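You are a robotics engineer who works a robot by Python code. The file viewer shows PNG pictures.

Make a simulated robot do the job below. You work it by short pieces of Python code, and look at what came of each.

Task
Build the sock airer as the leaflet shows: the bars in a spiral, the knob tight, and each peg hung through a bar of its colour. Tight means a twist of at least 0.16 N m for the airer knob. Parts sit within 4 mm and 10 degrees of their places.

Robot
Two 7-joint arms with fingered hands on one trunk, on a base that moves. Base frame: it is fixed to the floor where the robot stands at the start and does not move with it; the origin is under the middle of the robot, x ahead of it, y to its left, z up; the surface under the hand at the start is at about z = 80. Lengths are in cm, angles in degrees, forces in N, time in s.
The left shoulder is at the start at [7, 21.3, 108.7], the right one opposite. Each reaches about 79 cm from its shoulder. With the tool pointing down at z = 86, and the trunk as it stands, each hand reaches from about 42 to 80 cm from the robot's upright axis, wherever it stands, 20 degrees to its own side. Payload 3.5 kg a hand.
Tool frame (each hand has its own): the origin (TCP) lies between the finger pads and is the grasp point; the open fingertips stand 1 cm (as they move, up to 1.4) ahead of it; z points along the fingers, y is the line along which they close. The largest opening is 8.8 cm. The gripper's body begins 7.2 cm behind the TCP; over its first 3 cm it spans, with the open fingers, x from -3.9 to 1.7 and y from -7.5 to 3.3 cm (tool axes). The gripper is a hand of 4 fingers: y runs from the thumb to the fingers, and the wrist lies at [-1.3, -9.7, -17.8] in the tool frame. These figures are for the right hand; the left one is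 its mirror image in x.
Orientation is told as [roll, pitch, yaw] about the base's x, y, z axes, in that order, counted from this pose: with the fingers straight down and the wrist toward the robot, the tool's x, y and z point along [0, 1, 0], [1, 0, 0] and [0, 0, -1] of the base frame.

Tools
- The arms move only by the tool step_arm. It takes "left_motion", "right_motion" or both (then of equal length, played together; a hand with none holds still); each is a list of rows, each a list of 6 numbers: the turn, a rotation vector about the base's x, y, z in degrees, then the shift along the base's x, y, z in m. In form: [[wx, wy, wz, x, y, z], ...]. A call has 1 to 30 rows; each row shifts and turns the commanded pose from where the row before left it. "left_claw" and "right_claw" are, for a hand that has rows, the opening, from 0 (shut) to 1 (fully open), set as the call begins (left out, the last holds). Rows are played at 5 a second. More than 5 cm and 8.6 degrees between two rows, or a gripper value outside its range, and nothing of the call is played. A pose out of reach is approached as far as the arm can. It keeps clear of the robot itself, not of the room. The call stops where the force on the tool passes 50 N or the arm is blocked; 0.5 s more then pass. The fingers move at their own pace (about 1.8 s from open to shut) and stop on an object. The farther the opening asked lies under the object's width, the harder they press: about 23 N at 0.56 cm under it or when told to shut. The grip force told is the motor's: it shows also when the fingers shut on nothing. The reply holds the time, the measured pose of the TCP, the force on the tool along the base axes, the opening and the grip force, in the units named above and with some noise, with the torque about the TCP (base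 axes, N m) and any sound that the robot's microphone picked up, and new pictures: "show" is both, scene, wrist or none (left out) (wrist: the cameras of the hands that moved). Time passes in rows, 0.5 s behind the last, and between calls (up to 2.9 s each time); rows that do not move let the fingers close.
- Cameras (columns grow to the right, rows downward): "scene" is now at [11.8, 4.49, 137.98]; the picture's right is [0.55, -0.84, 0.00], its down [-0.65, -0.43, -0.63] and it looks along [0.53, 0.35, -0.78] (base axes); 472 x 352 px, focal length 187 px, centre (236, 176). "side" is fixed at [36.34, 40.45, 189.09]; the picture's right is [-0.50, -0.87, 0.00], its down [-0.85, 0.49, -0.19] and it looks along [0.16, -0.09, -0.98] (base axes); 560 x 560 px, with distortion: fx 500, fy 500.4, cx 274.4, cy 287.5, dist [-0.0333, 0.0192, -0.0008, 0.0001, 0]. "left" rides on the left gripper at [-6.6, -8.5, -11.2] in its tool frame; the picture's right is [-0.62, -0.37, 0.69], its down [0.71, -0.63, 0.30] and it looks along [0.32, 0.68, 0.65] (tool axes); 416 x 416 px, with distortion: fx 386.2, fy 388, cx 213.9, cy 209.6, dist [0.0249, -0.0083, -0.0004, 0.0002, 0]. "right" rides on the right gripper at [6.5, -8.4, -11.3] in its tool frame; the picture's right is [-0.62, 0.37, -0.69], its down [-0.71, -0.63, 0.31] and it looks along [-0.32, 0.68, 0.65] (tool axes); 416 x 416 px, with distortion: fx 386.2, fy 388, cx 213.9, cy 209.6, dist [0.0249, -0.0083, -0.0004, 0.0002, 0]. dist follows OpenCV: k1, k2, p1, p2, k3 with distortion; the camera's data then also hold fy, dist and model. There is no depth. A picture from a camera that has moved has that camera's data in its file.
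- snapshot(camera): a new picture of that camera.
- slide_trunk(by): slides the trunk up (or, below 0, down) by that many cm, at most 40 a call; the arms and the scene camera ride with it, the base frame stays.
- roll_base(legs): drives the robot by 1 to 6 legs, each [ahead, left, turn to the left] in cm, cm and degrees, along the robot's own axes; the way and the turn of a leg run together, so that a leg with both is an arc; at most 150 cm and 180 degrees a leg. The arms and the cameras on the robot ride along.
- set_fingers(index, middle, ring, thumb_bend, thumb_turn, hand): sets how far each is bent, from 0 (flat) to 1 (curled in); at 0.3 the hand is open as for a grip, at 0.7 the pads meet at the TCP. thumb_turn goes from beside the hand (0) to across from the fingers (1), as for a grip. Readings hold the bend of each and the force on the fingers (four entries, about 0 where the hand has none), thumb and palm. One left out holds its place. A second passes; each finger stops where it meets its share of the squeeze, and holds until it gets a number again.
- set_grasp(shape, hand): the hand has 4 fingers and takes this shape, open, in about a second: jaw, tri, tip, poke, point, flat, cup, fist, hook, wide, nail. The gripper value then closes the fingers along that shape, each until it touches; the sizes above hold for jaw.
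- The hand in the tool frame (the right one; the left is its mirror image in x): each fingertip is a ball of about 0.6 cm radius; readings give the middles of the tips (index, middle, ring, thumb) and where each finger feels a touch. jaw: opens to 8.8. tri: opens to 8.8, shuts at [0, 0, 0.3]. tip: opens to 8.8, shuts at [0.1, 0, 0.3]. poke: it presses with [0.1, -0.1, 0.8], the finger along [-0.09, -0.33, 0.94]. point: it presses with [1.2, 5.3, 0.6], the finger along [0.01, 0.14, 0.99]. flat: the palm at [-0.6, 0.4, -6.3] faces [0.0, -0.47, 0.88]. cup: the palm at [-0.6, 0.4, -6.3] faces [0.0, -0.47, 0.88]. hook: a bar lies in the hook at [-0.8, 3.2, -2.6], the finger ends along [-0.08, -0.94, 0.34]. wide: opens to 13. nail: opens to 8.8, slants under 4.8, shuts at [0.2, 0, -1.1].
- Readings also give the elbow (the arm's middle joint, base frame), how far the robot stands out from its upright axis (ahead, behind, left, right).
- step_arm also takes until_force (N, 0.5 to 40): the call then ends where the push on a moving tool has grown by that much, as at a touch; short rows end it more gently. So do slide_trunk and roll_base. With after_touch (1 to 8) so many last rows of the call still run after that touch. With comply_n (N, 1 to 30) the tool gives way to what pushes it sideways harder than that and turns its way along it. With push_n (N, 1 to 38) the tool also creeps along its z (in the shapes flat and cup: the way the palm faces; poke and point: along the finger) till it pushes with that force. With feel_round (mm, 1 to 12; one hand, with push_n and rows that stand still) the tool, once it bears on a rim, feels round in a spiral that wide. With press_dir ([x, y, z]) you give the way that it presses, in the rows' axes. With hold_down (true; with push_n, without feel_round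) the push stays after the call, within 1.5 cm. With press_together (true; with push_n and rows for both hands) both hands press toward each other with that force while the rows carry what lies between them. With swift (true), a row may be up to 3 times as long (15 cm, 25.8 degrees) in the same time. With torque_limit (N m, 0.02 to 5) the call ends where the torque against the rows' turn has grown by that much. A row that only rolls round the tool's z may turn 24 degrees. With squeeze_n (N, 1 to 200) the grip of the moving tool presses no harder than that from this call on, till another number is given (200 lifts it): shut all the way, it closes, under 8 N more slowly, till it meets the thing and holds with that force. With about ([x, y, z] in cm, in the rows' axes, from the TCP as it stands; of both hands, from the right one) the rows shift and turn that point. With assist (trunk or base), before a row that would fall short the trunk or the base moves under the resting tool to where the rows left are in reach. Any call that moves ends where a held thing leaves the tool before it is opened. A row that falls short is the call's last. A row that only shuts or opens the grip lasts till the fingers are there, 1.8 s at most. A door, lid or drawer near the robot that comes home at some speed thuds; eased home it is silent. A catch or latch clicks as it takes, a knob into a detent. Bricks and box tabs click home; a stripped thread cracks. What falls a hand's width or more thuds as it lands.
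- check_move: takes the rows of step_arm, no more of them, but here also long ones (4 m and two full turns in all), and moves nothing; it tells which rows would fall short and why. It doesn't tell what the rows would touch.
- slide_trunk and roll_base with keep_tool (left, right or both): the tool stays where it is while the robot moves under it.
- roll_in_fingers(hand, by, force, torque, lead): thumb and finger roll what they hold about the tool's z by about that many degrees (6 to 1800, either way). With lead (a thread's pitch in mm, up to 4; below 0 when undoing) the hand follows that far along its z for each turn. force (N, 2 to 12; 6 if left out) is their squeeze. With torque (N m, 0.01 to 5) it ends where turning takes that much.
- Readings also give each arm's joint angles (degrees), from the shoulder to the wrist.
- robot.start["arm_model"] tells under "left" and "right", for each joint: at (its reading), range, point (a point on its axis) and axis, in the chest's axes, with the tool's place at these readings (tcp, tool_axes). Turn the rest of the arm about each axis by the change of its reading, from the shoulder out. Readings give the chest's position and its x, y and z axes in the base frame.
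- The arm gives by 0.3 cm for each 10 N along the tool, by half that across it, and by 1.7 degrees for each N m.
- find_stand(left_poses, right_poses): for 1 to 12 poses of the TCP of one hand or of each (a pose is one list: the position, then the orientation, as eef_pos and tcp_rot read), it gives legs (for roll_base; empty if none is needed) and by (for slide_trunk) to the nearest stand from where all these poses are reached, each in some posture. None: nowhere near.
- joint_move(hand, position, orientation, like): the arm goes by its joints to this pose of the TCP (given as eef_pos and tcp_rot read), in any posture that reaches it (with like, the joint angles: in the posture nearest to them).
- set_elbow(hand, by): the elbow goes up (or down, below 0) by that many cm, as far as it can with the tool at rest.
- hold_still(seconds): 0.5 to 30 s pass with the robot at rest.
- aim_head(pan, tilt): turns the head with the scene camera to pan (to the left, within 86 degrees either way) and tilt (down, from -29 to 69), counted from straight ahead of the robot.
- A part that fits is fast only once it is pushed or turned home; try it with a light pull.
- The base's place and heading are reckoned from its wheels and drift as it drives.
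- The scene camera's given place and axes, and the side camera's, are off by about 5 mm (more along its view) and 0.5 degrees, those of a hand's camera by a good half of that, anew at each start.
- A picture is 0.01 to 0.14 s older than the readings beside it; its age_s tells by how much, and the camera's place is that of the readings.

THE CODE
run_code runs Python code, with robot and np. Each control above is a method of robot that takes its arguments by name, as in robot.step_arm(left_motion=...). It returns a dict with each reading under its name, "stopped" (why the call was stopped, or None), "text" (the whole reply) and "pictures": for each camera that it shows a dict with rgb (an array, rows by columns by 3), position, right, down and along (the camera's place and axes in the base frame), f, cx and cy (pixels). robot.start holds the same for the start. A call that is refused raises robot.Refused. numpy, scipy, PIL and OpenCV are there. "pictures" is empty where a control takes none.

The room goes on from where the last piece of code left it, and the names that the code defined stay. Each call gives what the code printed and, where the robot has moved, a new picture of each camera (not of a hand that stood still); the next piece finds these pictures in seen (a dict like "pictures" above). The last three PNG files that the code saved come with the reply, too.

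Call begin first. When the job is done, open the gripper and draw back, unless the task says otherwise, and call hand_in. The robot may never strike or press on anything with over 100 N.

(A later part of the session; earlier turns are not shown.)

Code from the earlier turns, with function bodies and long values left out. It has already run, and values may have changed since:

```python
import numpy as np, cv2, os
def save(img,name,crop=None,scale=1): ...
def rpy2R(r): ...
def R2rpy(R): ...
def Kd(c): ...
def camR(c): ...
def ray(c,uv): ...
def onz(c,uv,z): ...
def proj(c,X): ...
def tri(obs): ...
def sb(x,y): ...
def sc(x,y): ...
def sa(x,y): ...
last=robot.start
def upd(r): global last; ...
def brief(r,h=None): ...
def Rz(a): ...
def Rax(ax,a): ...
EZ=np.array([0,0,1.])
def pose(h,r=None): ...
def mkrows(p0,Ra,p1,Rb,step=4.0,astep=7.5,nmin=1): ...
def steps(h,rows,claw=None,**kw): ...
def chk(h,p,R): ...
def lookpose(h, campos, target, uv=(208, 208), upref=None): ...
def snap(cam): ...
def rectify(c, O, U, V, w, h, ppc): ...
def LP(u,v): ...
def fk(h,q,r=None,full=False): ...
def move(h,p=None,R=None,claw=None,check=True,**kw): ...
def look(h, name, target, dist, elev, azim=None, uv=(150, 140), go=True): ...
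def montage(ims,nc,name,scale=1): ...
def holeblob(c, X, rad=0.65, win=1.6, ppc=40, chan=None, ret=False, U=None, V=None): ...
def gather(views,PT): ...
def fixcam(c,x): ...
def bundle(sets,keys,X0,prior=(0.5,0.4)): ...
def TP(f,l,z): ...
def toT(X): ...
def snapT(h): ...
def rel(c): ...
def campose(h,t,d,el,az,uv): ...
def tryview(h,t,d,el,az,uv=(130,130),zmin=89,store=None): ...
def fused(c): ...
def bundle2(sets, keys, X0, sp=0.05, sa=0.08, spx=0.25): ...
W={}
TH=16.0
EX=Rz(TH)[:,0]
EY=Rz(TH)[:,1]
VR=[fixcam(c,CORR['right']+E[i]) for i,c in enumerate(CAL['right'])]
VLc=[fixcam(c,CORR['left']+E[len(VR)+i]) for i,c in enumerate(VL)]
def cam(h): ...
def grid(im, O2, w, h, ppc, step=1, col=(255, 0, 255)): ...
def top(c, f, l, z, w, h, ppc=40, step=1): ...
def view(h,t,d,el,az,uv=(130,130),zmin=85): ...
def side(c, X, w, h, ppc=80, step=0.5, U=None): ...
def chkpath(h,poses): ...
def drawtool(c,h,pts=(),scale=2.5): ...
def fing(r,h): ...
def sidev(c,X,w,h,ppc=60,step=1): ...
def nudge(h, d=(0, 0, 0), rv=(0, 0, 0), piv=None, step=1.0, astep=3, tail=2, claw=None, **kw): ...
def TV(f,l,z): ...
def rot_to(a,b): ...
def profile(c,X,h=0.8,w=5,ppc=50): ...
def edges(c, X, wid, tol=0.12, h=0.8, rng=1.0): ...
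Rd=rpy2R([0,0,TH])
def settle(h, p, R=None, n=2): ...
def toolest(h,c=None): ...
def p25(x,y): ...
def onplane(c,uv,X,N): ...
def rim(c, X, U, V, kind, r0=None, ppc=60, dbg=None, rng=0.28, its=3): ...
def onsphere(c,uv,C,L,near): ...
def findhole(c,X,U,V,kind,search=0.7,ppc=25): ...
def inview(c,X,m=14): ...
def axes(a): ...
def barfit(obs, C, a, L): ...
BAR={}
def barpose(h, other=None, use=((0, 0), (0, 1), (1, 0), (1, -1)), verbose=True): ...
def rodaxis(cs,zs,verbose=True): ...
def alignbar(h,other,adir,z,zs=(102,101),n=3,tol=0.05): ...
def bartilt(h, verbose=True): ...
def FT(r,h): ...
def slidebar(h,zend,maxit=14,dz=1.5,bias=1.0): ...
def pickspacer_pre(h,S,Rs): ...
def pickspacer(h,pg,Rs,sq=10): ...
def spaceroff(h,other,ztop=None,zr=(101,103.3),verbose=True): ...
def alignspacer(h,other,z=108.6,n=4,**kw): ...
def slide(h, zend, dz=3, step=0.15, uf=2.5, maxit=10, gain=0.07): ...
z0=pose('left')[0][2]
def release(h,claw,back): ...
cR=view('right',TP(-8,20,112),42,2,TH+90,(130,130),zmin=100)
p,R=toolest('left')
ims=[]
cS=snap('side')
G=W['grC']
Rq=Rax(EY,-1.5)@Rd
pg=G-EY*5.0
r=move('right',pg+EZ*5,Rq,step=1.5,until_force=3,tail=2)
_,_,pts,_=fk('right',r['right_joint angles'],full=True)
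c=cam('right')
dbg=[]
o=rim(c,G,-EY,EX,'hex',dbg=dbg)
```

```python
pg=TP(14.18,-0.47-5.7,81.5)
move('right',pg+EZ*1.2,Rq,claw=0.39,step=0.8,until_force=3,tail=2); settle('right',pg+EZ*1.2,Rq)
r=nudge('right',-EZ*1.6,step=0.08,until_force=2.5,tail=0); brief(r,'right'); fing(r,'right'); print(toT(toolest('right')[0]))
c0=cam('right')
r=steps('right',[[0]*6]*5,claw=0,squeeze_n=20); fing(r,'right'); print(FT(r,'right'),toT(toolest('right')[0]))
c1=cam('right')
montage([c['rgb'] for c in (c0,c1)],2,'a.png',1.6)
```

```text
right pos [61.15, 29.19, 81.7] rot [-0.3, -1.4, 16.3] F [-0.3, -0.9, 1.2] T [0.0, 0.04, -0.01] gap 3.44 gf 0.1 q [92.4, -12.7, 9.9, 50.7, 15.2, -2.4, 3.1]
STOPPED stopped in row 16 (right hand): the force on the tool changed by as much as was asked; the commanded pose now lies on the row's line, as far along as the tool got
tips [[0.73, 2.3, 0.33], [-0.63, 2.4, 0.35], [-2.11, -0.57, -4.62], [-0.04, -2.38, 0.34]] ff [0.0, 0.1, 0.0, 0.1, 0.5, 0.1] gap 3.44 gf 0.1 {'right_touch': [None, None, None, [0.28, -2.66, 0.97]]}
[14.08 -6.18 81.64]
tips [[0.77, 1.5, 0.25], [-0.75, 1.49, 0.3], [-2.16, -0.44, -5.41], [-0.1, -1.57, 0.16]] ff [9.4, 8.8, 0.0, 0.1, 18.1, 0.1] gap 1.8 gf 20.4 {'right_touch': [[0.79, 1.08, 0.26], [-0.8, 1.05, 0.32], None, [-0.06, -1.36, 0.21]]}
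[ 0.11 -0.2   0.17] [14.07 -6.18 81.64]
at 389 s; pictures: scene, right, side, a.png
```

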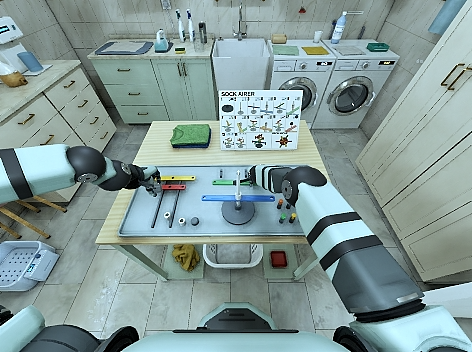

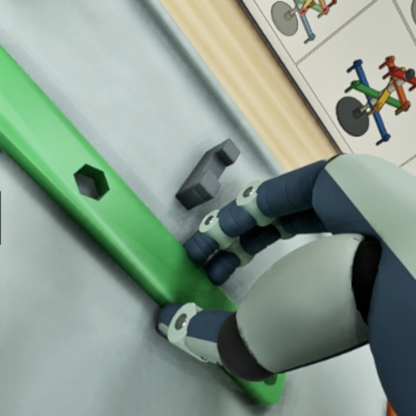

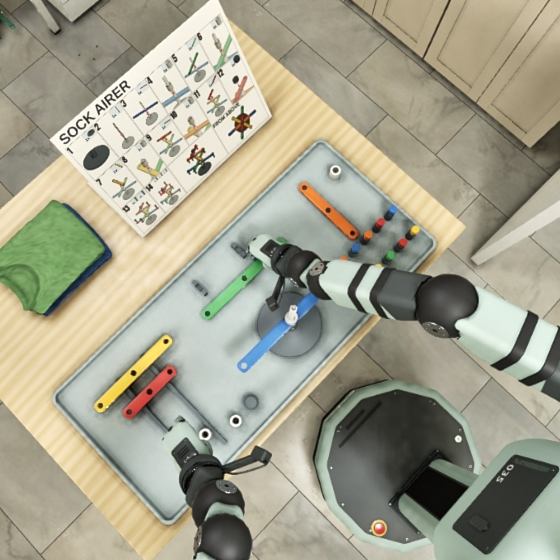

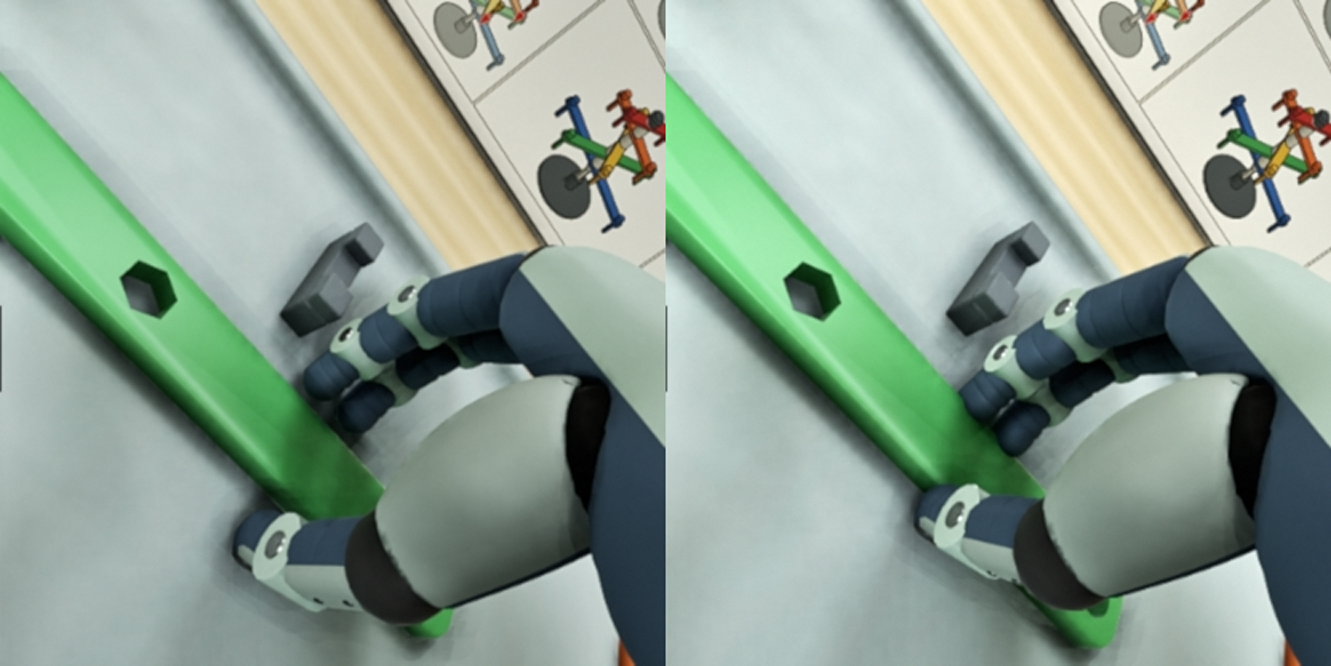

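```python
r=steps('right',[[0]*6]*3,claw=0.30); fing(r,'right')
r=nudge('right',-EZ*0.5,step=0.04,until_force=6,tail=0); brief(r,'right'); fing(r,'right'); print(toT(toolest('right')[0]))
r=steps('right',[[0]*6]*6,claw=0,squeeze_n=20,push_n=5); fing(r,'right'); print(FT(r,'right'),toT(toolest('right')[0]))
c0=cam('right')
r=nudge('right',EZ*1.6,step=0.2); fing(r,'right'); print(FT(r,'right'),toT(toolest('right')[0]),r['stopped'])
c1=cam('right')
montage([c['rgb'] for c in (c0,c1)],2,'a.png',1.6)
```

```text
tips [[0.69, 1.82, 0.32], [-0.72, 1.91, 0.33], [-2.12, -0.6, -4.85], [-0.02, -2.08, 0.21]] ff [0.0, 0.0, 0.0, 0.1, 0.0, 0.0] gap 2.67 gf 0.1 {}
right pos [61.27, 29.38, 81.67] rot [-0.2, -1.4, 16.4] F [1.0, -0.1, 0.4] T [-0.01, 0.02, -0.02] gap 2.71 gf 0.1 q [92.2, -12.8, 9.9, 50.4, 15.3, -2.6, 3.1]
STOPPED stopped in row 10 (right hand): the force on the tool changed by as much as was asked; the commanded pose now lies on the row's line, as far along as the tool got
tips [[0.69, 1.82, 0.32], [-0.72, 1.91, 0.33], [-2.1, -0.68, -4.69], [0.0, -2.09, 0.19]] ff [0.1, 0.0, 0.1, 0.0, 0.8, 0.0] gap 2.71 gf 0.1 {'right_touch': [None, None, None, [0.42, -2.35, 1.03]]}
[14.13 -6.14 81.65]
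tips [[0.62, 1.52, 0.29], [-0.69, 1.43, 0.31], [-2.08, -0.41, -5.54], [0.03, -1.72, 0.18]] ff [8.9, 10.1, 0.1, 0.0, 23.1, 0.0] gap 1.69 gf 20.2 {'right_touch': [[0.75, 1.07, 0.35], [-0.7, 0.99, 0.29], None, [0.1, -1.37, 0.39]]}
[-1.34 -0.31  5.03] [14.11 -6.15 81.62]
tips [[0.62, 1.52, 0.29], [-0.69, 1.43, 0.31], [-2.08, -0.41, -5.54], [0.03, -1.72, 0.18]] ff [8.7, 10.9, 0.0, 0.0, 19.4, 0.0] gap 1.73 gf 20.1 {'right_touch': [[0.64, 1.13, 0.24], [-0.65, 1.1, 0.29], None, [-0.05, -1.33, 0.18]]}
[ 0.22 -0.64 -0.44] [14.01 -6.19 82.96] None
at 397 s; pictures: scene, right, side, a.png
```

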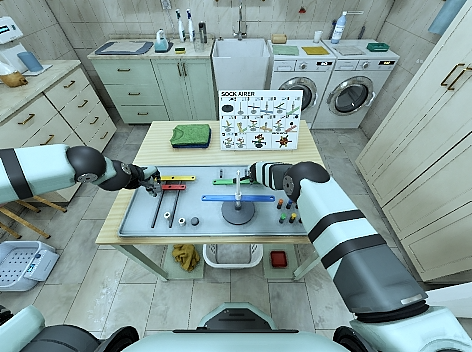

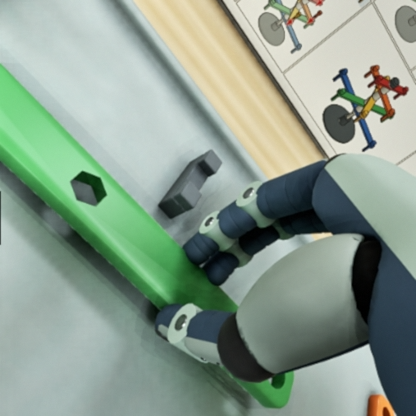

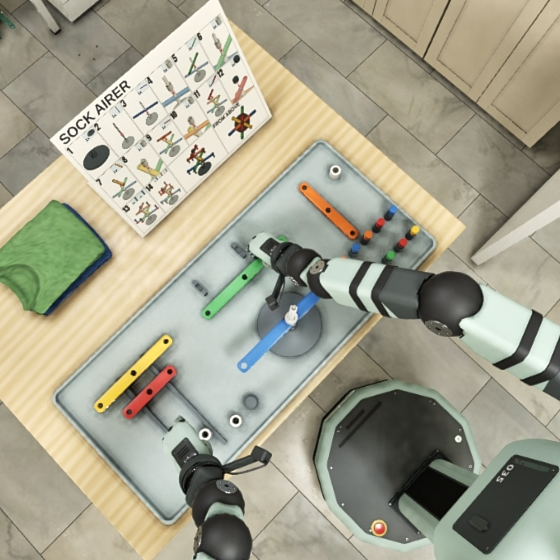

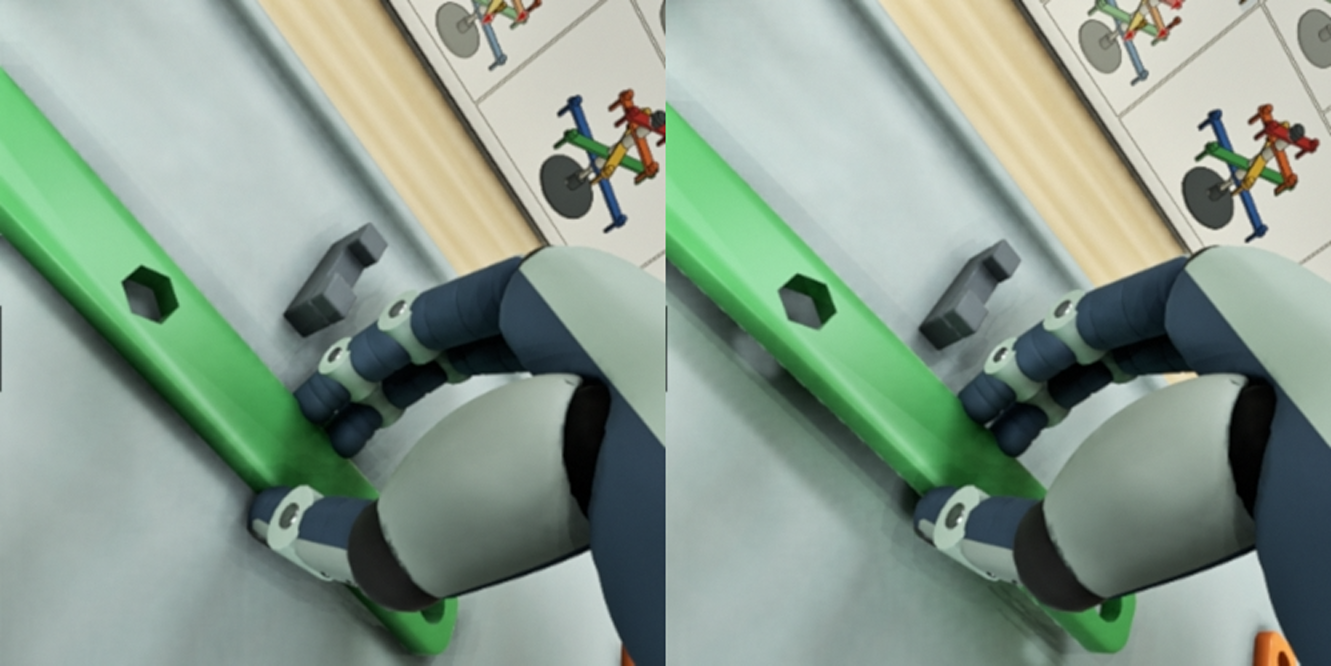

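```python
c=cam('right'); p,R=toolest('right')
montage([top(k,19,-4,82.33,6,8,70,.5) for k in (c,VR[0])]+[top(k,19,8,82.33,6,8,70,.5) for k in (VR[0],VLc[8])],4,'a.png')
def barmono(h,g,verbose=True):
    # middle hole from the holding hand's camera; its depth from the hexagon's size
    c=cam(h); p,R=toolest(h); C=p+R@BAR['C']; a=R@BAR['a']; piv=p+R@BAR['piv']; dbg=[]
    for i in range(2):
        U,V=axes(a); X=findhole(c,C,U,V,'hex',0.7) if i==0 else C; o=rim(c,X,U,V,'hex',dbg=dbg)
        C=c['position']+(o[0]-c['position'])*0.621/o[1]; a=(piv-C)/np.linalg.norm(piv-C)
    BAR['C']=R.T@(C-p);BAR['a']=R.T@a;BAR['dbg']=dbg
    if verbose: print('C',toT(C),'tilt %.2f'%np.degrees(np.arcsin(a[2])),'head %.2f'%(np.degrees(np.arctan2(a[1],a[0]))-TH-90),np.round(o[1:],3),'in tool',BAR['C'])
    return C,a
BAR.update(L=11.2,C=np.array([5.7,-0.1,0.6]),a=np.array([-1,0,-0.07]),piv=np.array([0,-0.13,0.23]))
C,a=barmono('right',5.7)
```

```text
C [14.02 -0.57 82.33] tilt 4.08 head -181.33 [0.62 0.28 0.  ] in tool [5.62 0.01 0.61]
at 397 s; pictures: a.png
```

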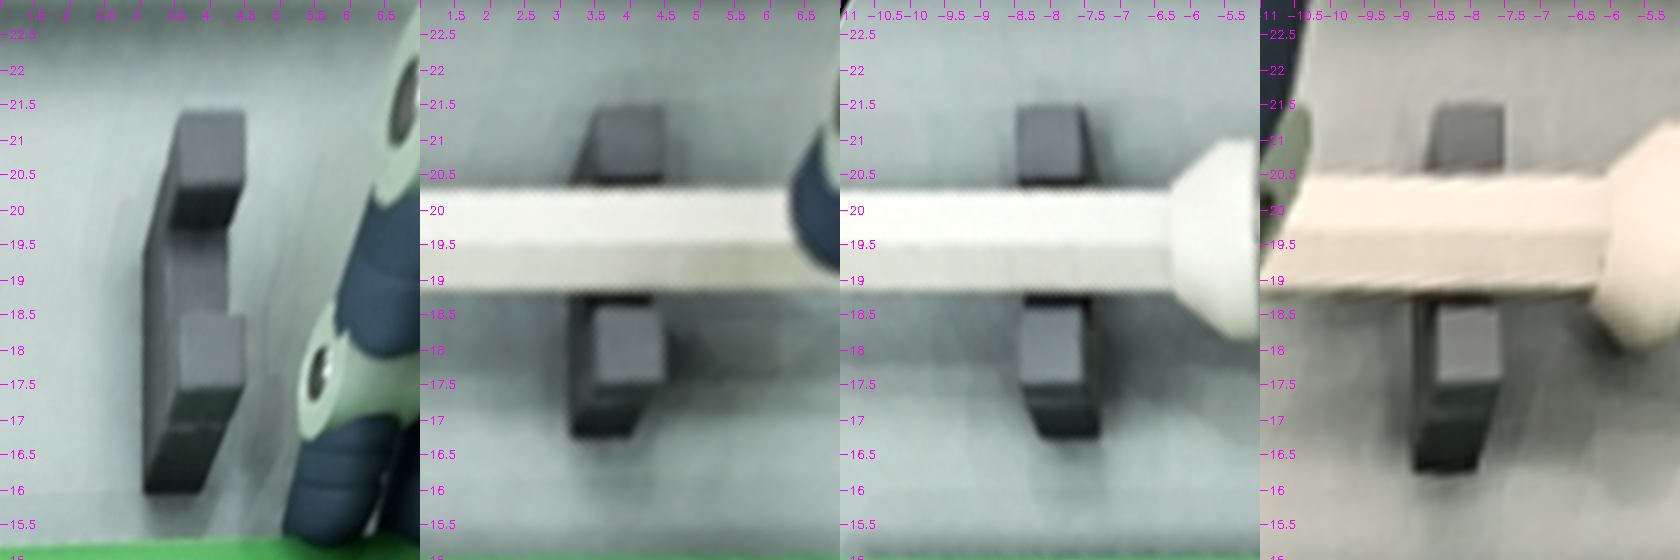

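```python
r=upd(robot.slide_trunk(by=-6,keep_tool='both')); brief(r)
_,_,pts,_=fk('right',r['right_joint angles'],full=True); print(np.array([toT(x) for x in pts[3:]]))
C,a=barmono('right',5.7)
r=nudge('right',TV(0,-0.4,2.3),rot_to(a,-EY-EZ*0.02),piv=C,step=0.4,astep=1,claw=0,squeeze_n=23); fing(r,'right')
C,a=barmono('right',5.7)
```

```text
left pos [35.51, 56.42, 101.17] rot [0.0, 0.2, 16.1] F [0.2, 0.7, -0.5] T [-0.01, 0.03, 0.0] gap 3.98 gf 0.0 q [146.6, 50.0, 37.9, 120.9, 52.2, 6.8, -26.8]
right pos [61.17, 29.19, 83.06] rot [-0.3, -1.5, 16.3] F [-0.1, 0.7, -0.5] T [-0.04, -0.02, 0.02] gap 1.73 gf 19.8 q [105.5, -11.8, 12.6, 62.6, 16.0, -3.6, 4.2]
[[-17.19 -13.96 120.09]
 [ -1.13  -7.54 105.94]
 [  3.73  -7.5  100.58]
 [  7.16  -7.5   96.27]]
C [13.99 -0.54 82.3 ] tilt 4.36 head -181.33 [ 0.62 -0.07  0.  ] in tool [5.62 0.02 0.64]
tips [[0.85, 1.54, 0.33], [-0.91, 1.44, 0.26], [-2.08, -0.41, -5.54], [0.01, -1.63, 0.21]] ff [10.9, 11.5, 0.0, 0.1, 22.5, 0.0] gap 1.66 gf 23.3 {'right_touch': [[0.81, 1.1, 0.28], [-0.89, 1.15, 0.28], None, [0.01, -1.32, 0.29]]}
C [14.11 -0.96 84.6 ] tilt -0.66 head -181.11 [0.62 0.11 0.  ] in tool [5.59 0.13 0.7 ]
at 401 s; pictures: scene, right, side
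```

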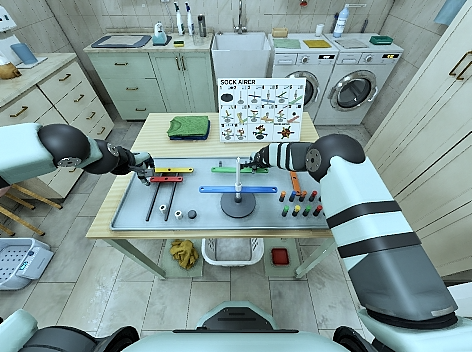

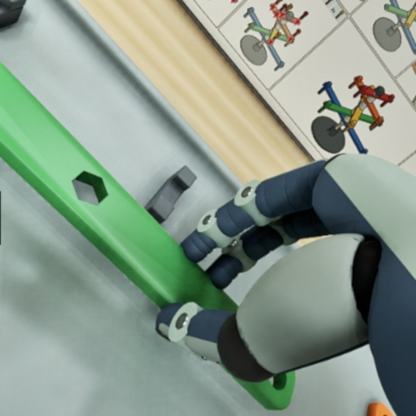

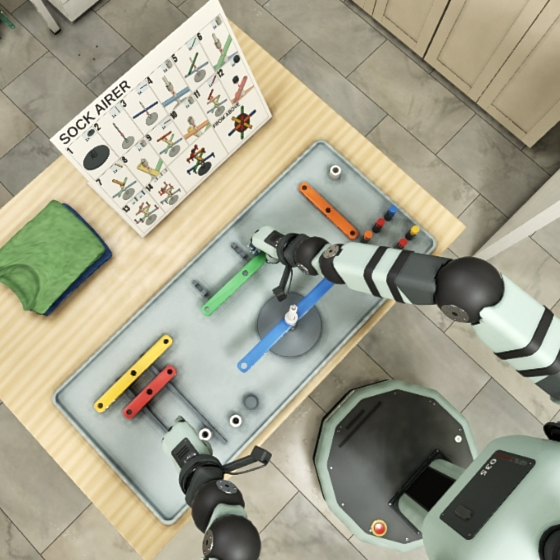

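```python
r=nudge('right',TP(18.05,-0.95,84.3)-C,rot_to(a,-EY),piv=C,step=0.5,astep=1); C,a=barmono('right',5.7)
r=nudge('right',TP(18.05,-0.95,83.6)-C,rot_to(a,-EY),piv=C,step=0.3,astep=1); C,a=barmono('right',5.7)
c0=cam('right')
r=nudge('right',-EZ*(C[2]-83.05),step=0.05,until_force=1.8,tail=0); brief(r,'right'); C,a=barmono('right',5.7)
montage([top(c,18,0,83.13,26,7,50) for c in (c0,cam('right'))],1,'a.png')
```

```text
C [12.08 -1.58 90.54] tilt -42.79 head -138.86 [  0.89 -15.9    0.02] in tool [ 5.67 -4.11 -5.49]
C [13.94  0.4  88.34] tilt -24.17 head -160.52 [0.87 1.18 0.03] in tool [ 6.12 -5.92 -7.99]
right pos [65.11, 26.52, 81.78] rot [-21.5, -4.9, -0.4] F [-0.3, 0.0, -0.8] T [0.0, -0.02, 0.04] gap 0.0 gf 23.3 q [74.2, -21.0, -53.6, 5.5, 0.1, -53.8, 51.0]
STOPPED stopped in row 17 (right hand): the force on the tool changed by as much as was asked; the commanded pose now lies on the row's line, as far along as the tool got
C [14.15  0.49 86.56] tilt -24.63 head -164.67 [ 0.62 -5.23  0.06] in tool [ 6.54 -5.35 -8.16]
at 429 s; pictures: scene, right, side, a.png
```

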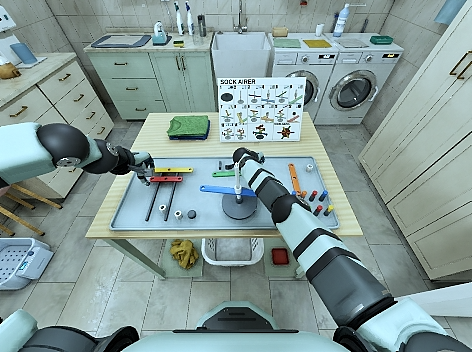

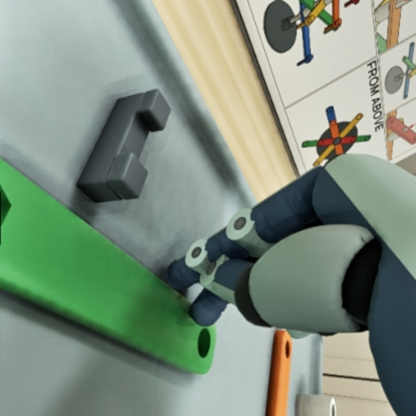

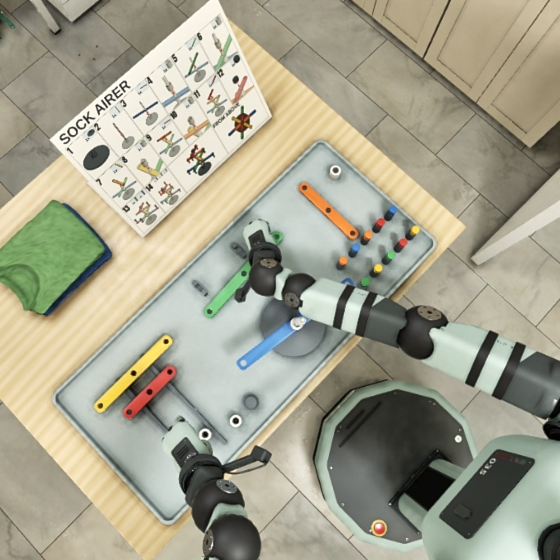

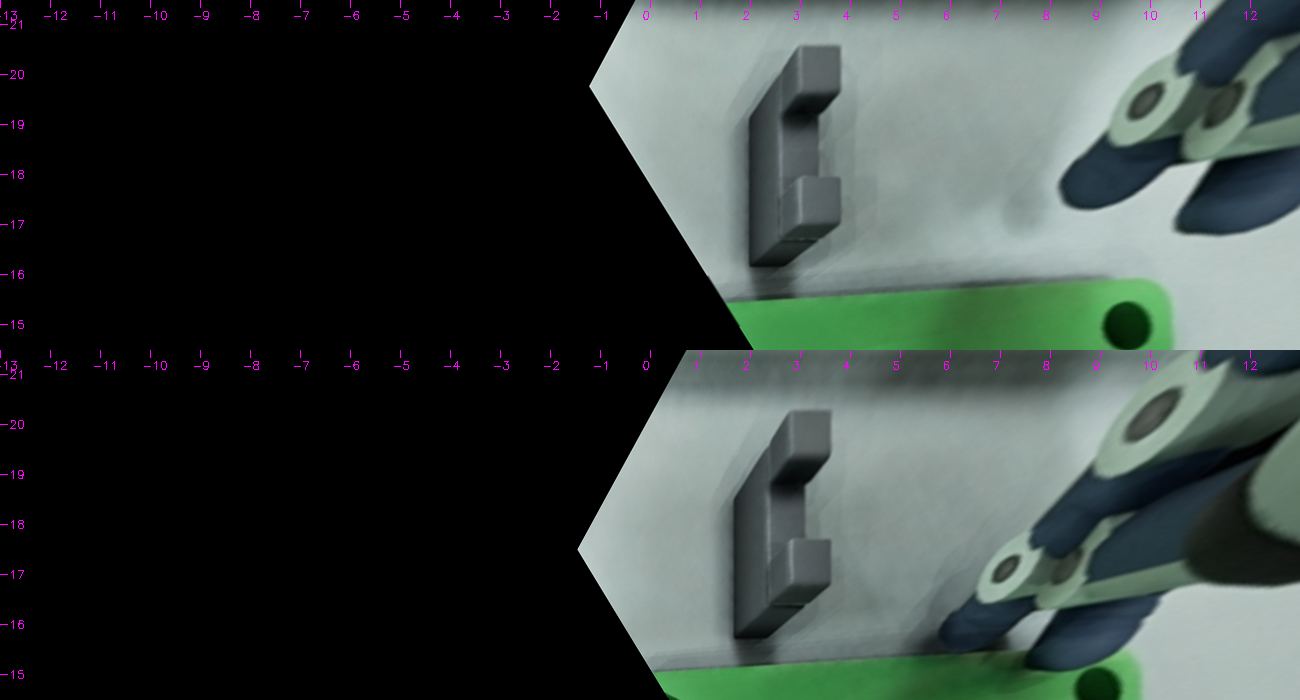

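```python
r=upd(robot.hold_still(seconds=0.5)); brief(r,'right'); print(r['right_mean force'],r.get('heard'))
_,_,pts,_=fk('right',r['right_joint angles'],full=True); print(np.array([toT(x) for x in pts]))
cS=snap('side'); cC=snap('scene')
save(cS['rgb'],'a.png',(180,200,400,400),5); save(cC['rgb'],'b.png',(170,130,330,240),7)
```

```text
right pos [65.11, 26.57, 81.78] rot [-21.5, -4.9, -0.4] F [-0.2, -0.6, -0.1] T [0.01, 0.0, -0.02] gap 0.0 gf 22.8 q [75.7, -23.1, -52.9, 10.7, 0.4, -51.0, 50.9]
[0.31, -0.08, 0.15] None
[[-45.54 -13.61 115.14]
 [-45.58 -20.36 115.14]
 [-37.68 -16.94 113.11]
 [-18.8  -11.09 106.45]
 [  1.32  -3.4  100.5 ]
 [  7.89  -1.67  98.01]
 [ 10.94  -4.23  94.22]]
at 432 s; pictures: scene, side, a.png, b.png
```

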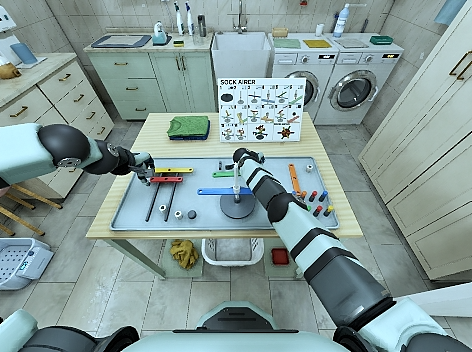

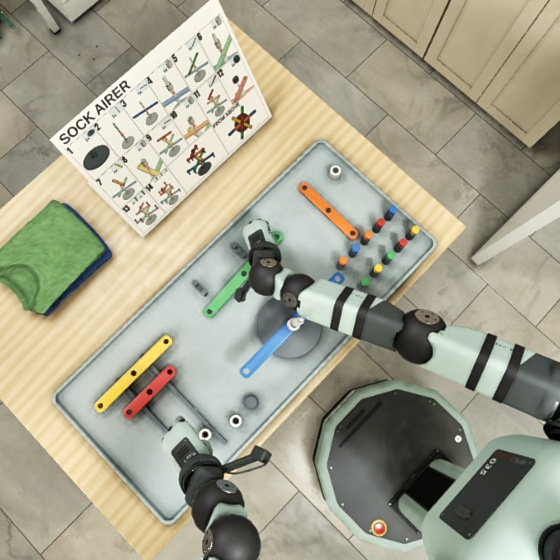

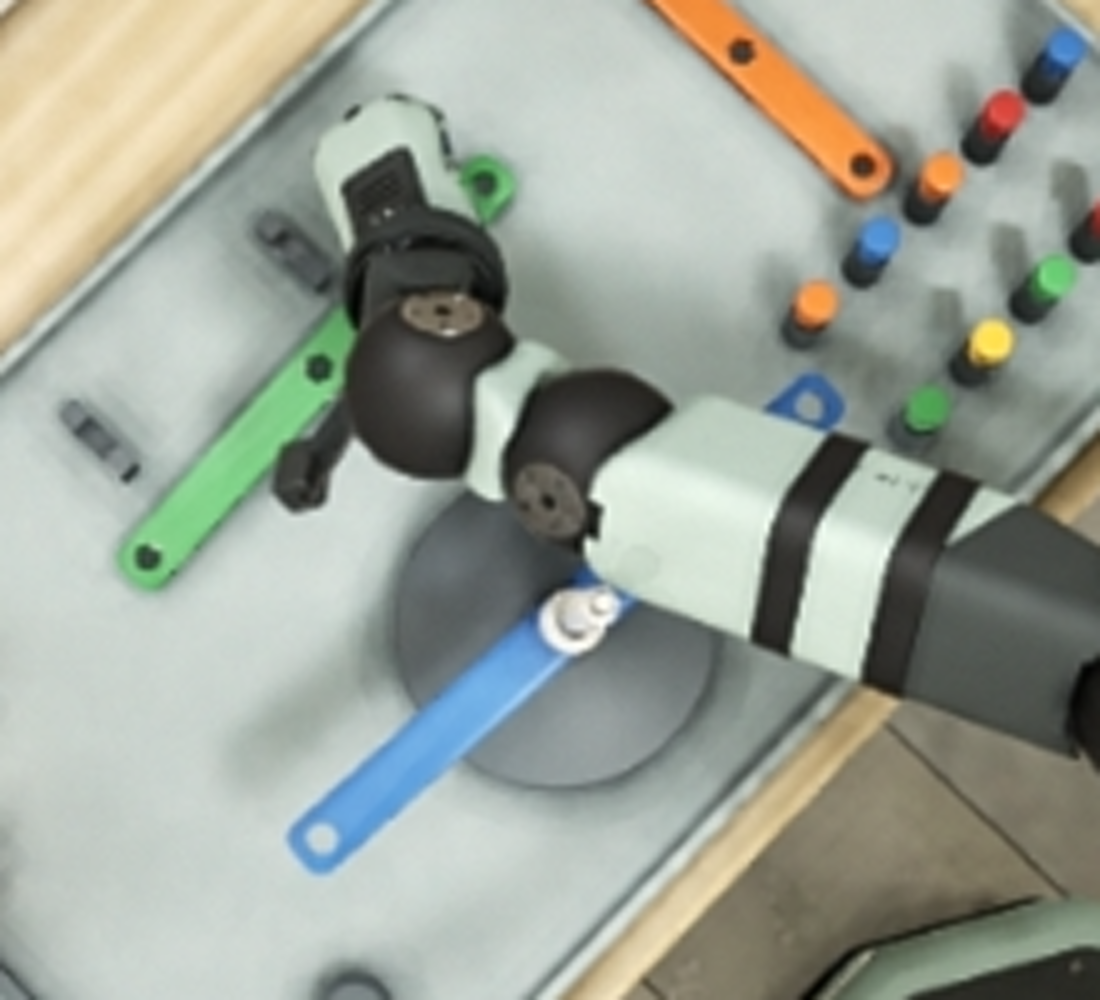

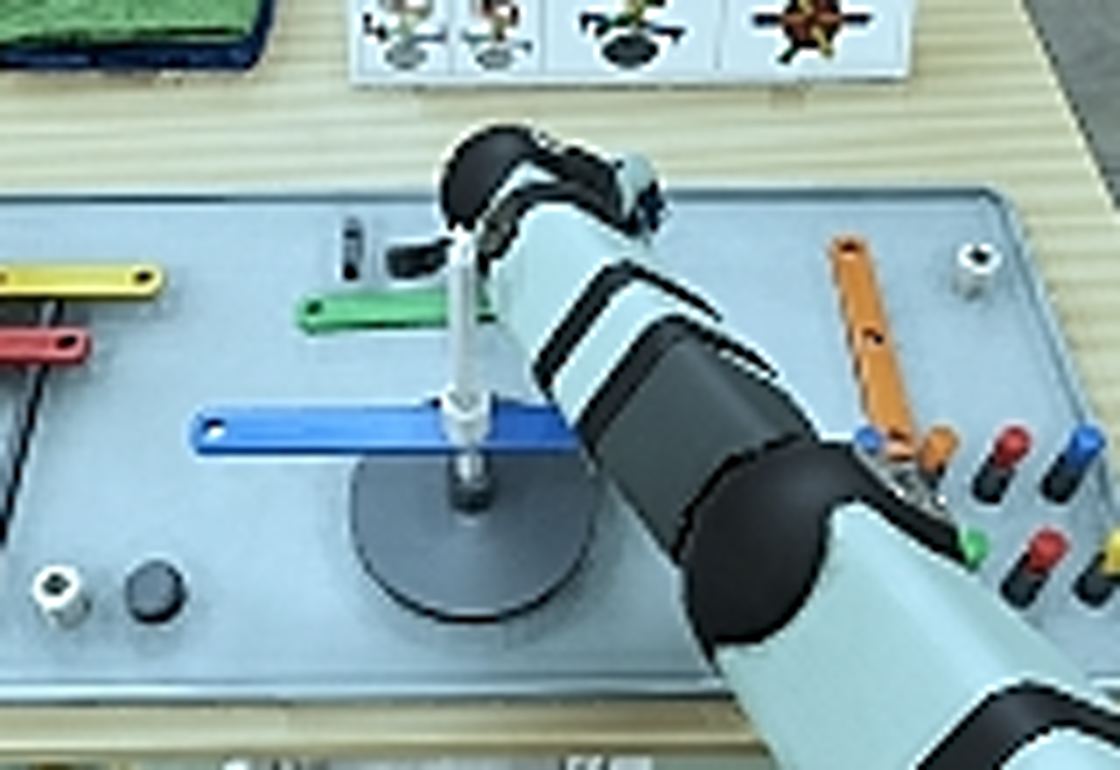

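```python
r=nudge('right',TV(0.7,-2.0,0.8),step=0.15,until_force=5); brief(r,'right'); print(r.get('heard'))
_,_,pts,_=fk('right',r['right_joint angles'],full=True); print(np.array([toT(x) for x in pts[3:]]))
r=nudge('right',TV(1.6,-6.0,2.5),step=0.4,until_force=5); brief(r,'right'); print(r.get('heard'))
_,_,pts,_=fk('right',r['right_joint angles'],full=True); print(np.array([toT(x) for x in pts[3:]]))
cS=snap('side'); save(cS['rgb'],'a.png',(180,200,400,400),5)
```

```text
right pos [66.52, 24.71, 82.58] rot [-21.5, -4.9, -0.4] F [-0.1, -0.4, 0.0] T [0.01, -0.02, 0.01] gap 0.0 gf 23.0 q [79.7, -24.2, -50.7, 18.9, -0.2, -45.9, 49.0]
None
[[-18.52 -10.66 108.3 ]
 [  2.03  -4.95 101.66]
 [  8.63  -3.83  98.91]
 [ 11.69  -6.39  95.12]]
right pos [69.54, 19.47, 85.32] rot [-21.5, -4.9, -0.4] F [-0.1, -0.1, -1.2] T [-0.01, -0.02, 0.0] gap 0.0 gf 23.2 q [86.6, -22.0, -48.8, 29.6, -4.4, -37.8, 46.1]
None
[[-17.6  -11.53 111.44]
 [  3.59  -9.79 104.58]
 [ 10.09  -9.63 101.41]
 [ 13.14 -12.2   97.62]]
at 443 s; pictures: scene, right, side, a.png
```

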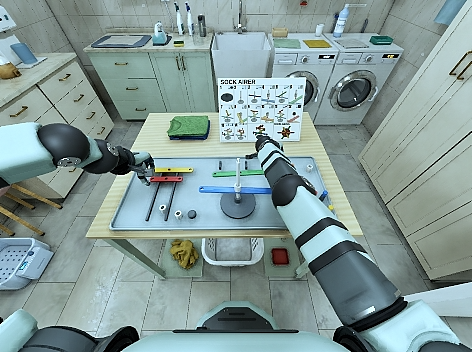

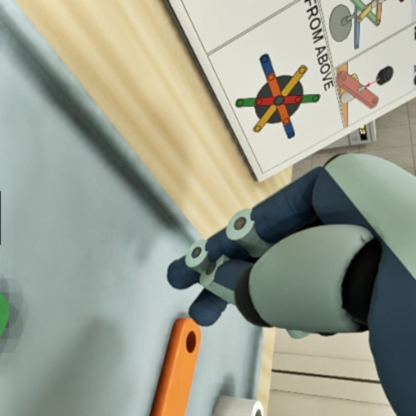

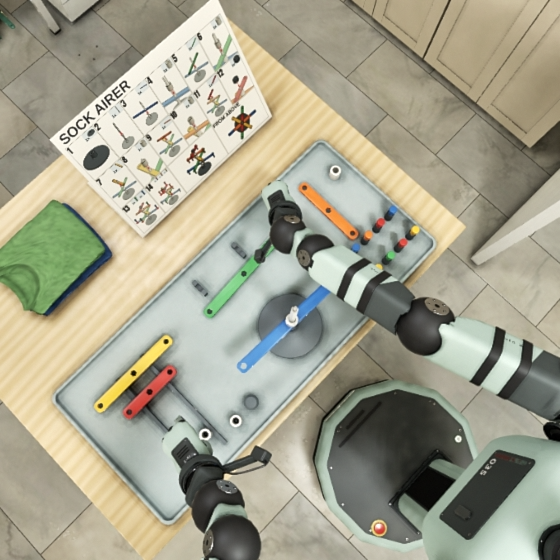

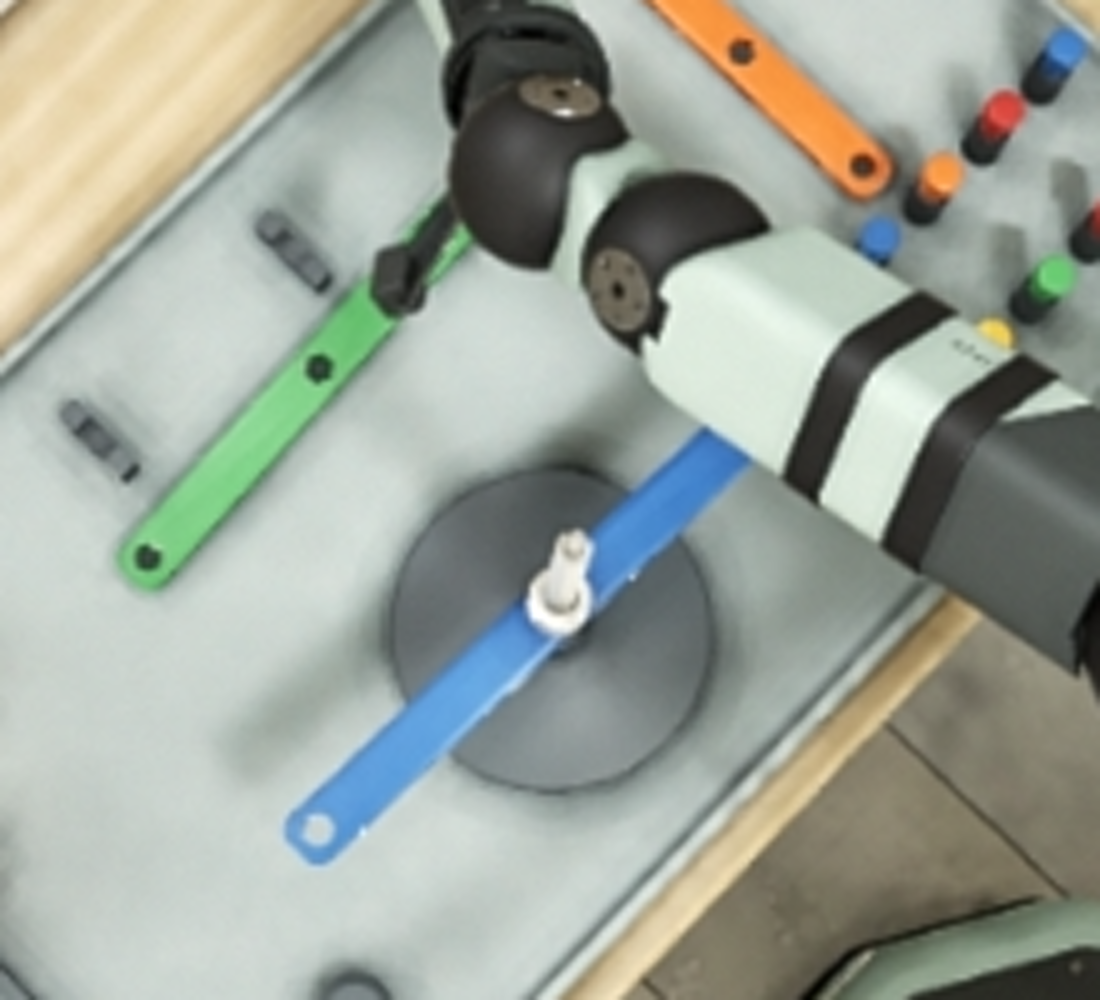

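```python
class Halt(Exception): pass
def steps(h,rows,claw=None,**kw):
    out=None
    for i in range(0,len(rows),30):
        a={h+'_motion':[[float(x) for x in q] for q in rows[i:i+30]]}
        if claw is not None: a[h+'_claw']=float(claw)
        out=upd(robot.step_arm(**a,**kw))
        if out.get('heard'): print('HEARD',out['heard'])
        if out['stopped']:
            if 'as much as was asked' in out['stopped'] or 'torque' in out['stopped']: break
            raise Halt(out['stopped'])
    if HOLD.get(h) and claw in (None,0) and out[h+'_finger_gap']<HOLD[h]: raise Halt('grip lost? gap %.2f'%out[h+'_finger_gap'])
    return out
HOLD={}
_nudge=nudge
def fine(h,d=(0,0,0),rv=(0,0,0),dmax=1.2,amax=6,**kw):
    # a correction from a measurement: refuse anything large
    d=np.array(d,float)
    if np.linalg.norm(d[:2])>dmax or abs(d[2])>2.5 or np.linalg.norm(rv)>amax: raise Halt('correction too large %s %s'%(d,rv))
    return _nudge(h,d,rv,**kw)
def wristof(h,p,R): return np.array(p)+R@[(-1.3 if h=='right' else 1.3),-9.7,-17.8]
def arm(h,r=None):
    r=r or last; _,_,pts,_=fk(h,r[h+'_joint angles'],r,full=True); print(h,'elbow',toT(pts[3]),'j5',toT(pts[4]),'wrist',toT(pts[5]),'q',r[h+'_joint angles'])
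r=nudge('right',TV(0,-5,4),step=1); r=upd(robot.slide_trunk(by=6)); arm('right')
move('right',TP(8,-24,102),Rd,claw=0.41,step=2,astep=4); arm('right')
cs=[]
for t,d,el,az in [(TP(6,-3,88),36,50,TH+25),(TP(3,-3,90),34,45,TH+65)]:
    p,R=campose('right',t,d,el,az,(130,130)); print(toT(p),toT(wristof('right',p,R)))
```

```text
right elbow [-17.38 -11.58 121.54] j5 [  3.85 -14.08 115.06] wrist [ 10.06 -14.74 111.4 ] q [95.0, -22.1, -50.3, 42.8, -11.4, -29.8, 45.2]
right elbow [-23.46 -23.59 140.23] j5 [ -6.87 -25.39 125.38] wrist [ -2.12 -25.47 119.92] q [136.5, 5.2, -4.2, 95.3, -3.3, -3.7, -6.0]
[ -4.97 -14.86 103.91] [-11.61 -19.48 122.55]
[  2.25 -19.07 103.12] [ -0.53 -28.34 120.98]
at 452 s; pictures: scene, right, left, side
```

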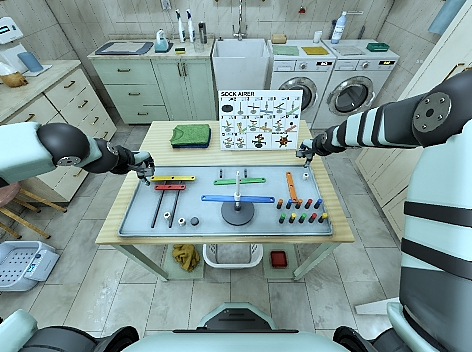

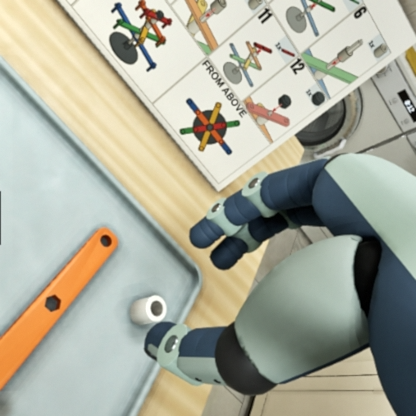

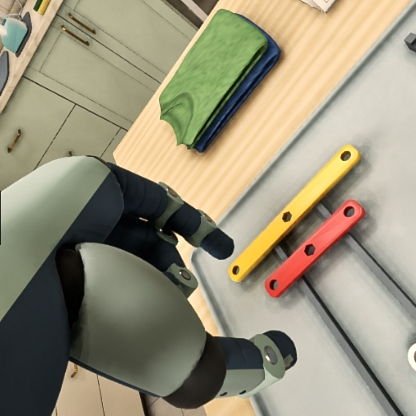

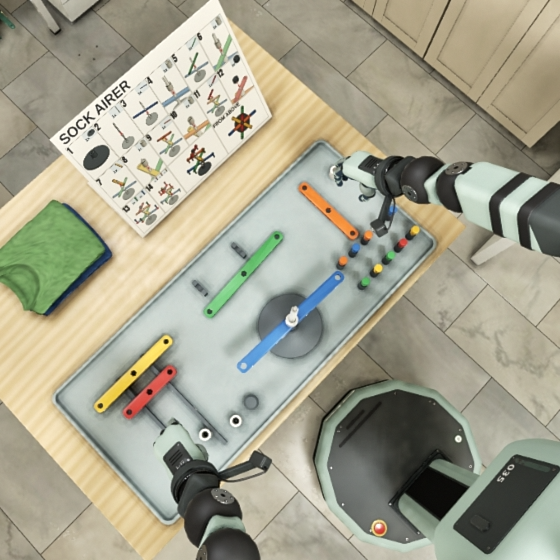

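```python
V2=[cam('right')]
for t,d,el,az in [(TP(3,-3,90),36,45,TH+65),(TP(6,-3,88),38,50,TH+25),(TP(8,-22,82),36,60,TH+10),(TP(-1,-25,85),30,60,TH+5),(TP(-1,-25,85),30,55,TH+50),(TP(10,-27,82),34,45,TH+35)]:
    V2.append(view('right',t,d,el,az,(130,130),zmin=92))
V2=[c for c in V2 if c]
montage([c['rgb'] for c in V2],4,'a.png')
```

```text
[  1.65 -20.36 104.53] [-3.3   0.11 87.71] ok 104.0
[ -6.13 -15.41 105.44] [-2.85  5.09 47.88] ok 104.8
[ -2.68 -30.1  100.29] [-1.82 15.04 33.4 ] ok 99.2
[ -9.36 -31.88  98.09] [-1.82 15.04 28.4 ] ok 97.0
[ -2.77 -36.63  97.25] [-2.36 10.07 73.11] ok 96.5
[  1.31 -40.54  95.12] [-3.3   0.11 57.71] ok 94.7
at 463 s; pictures: scene, right, side, a.png
```

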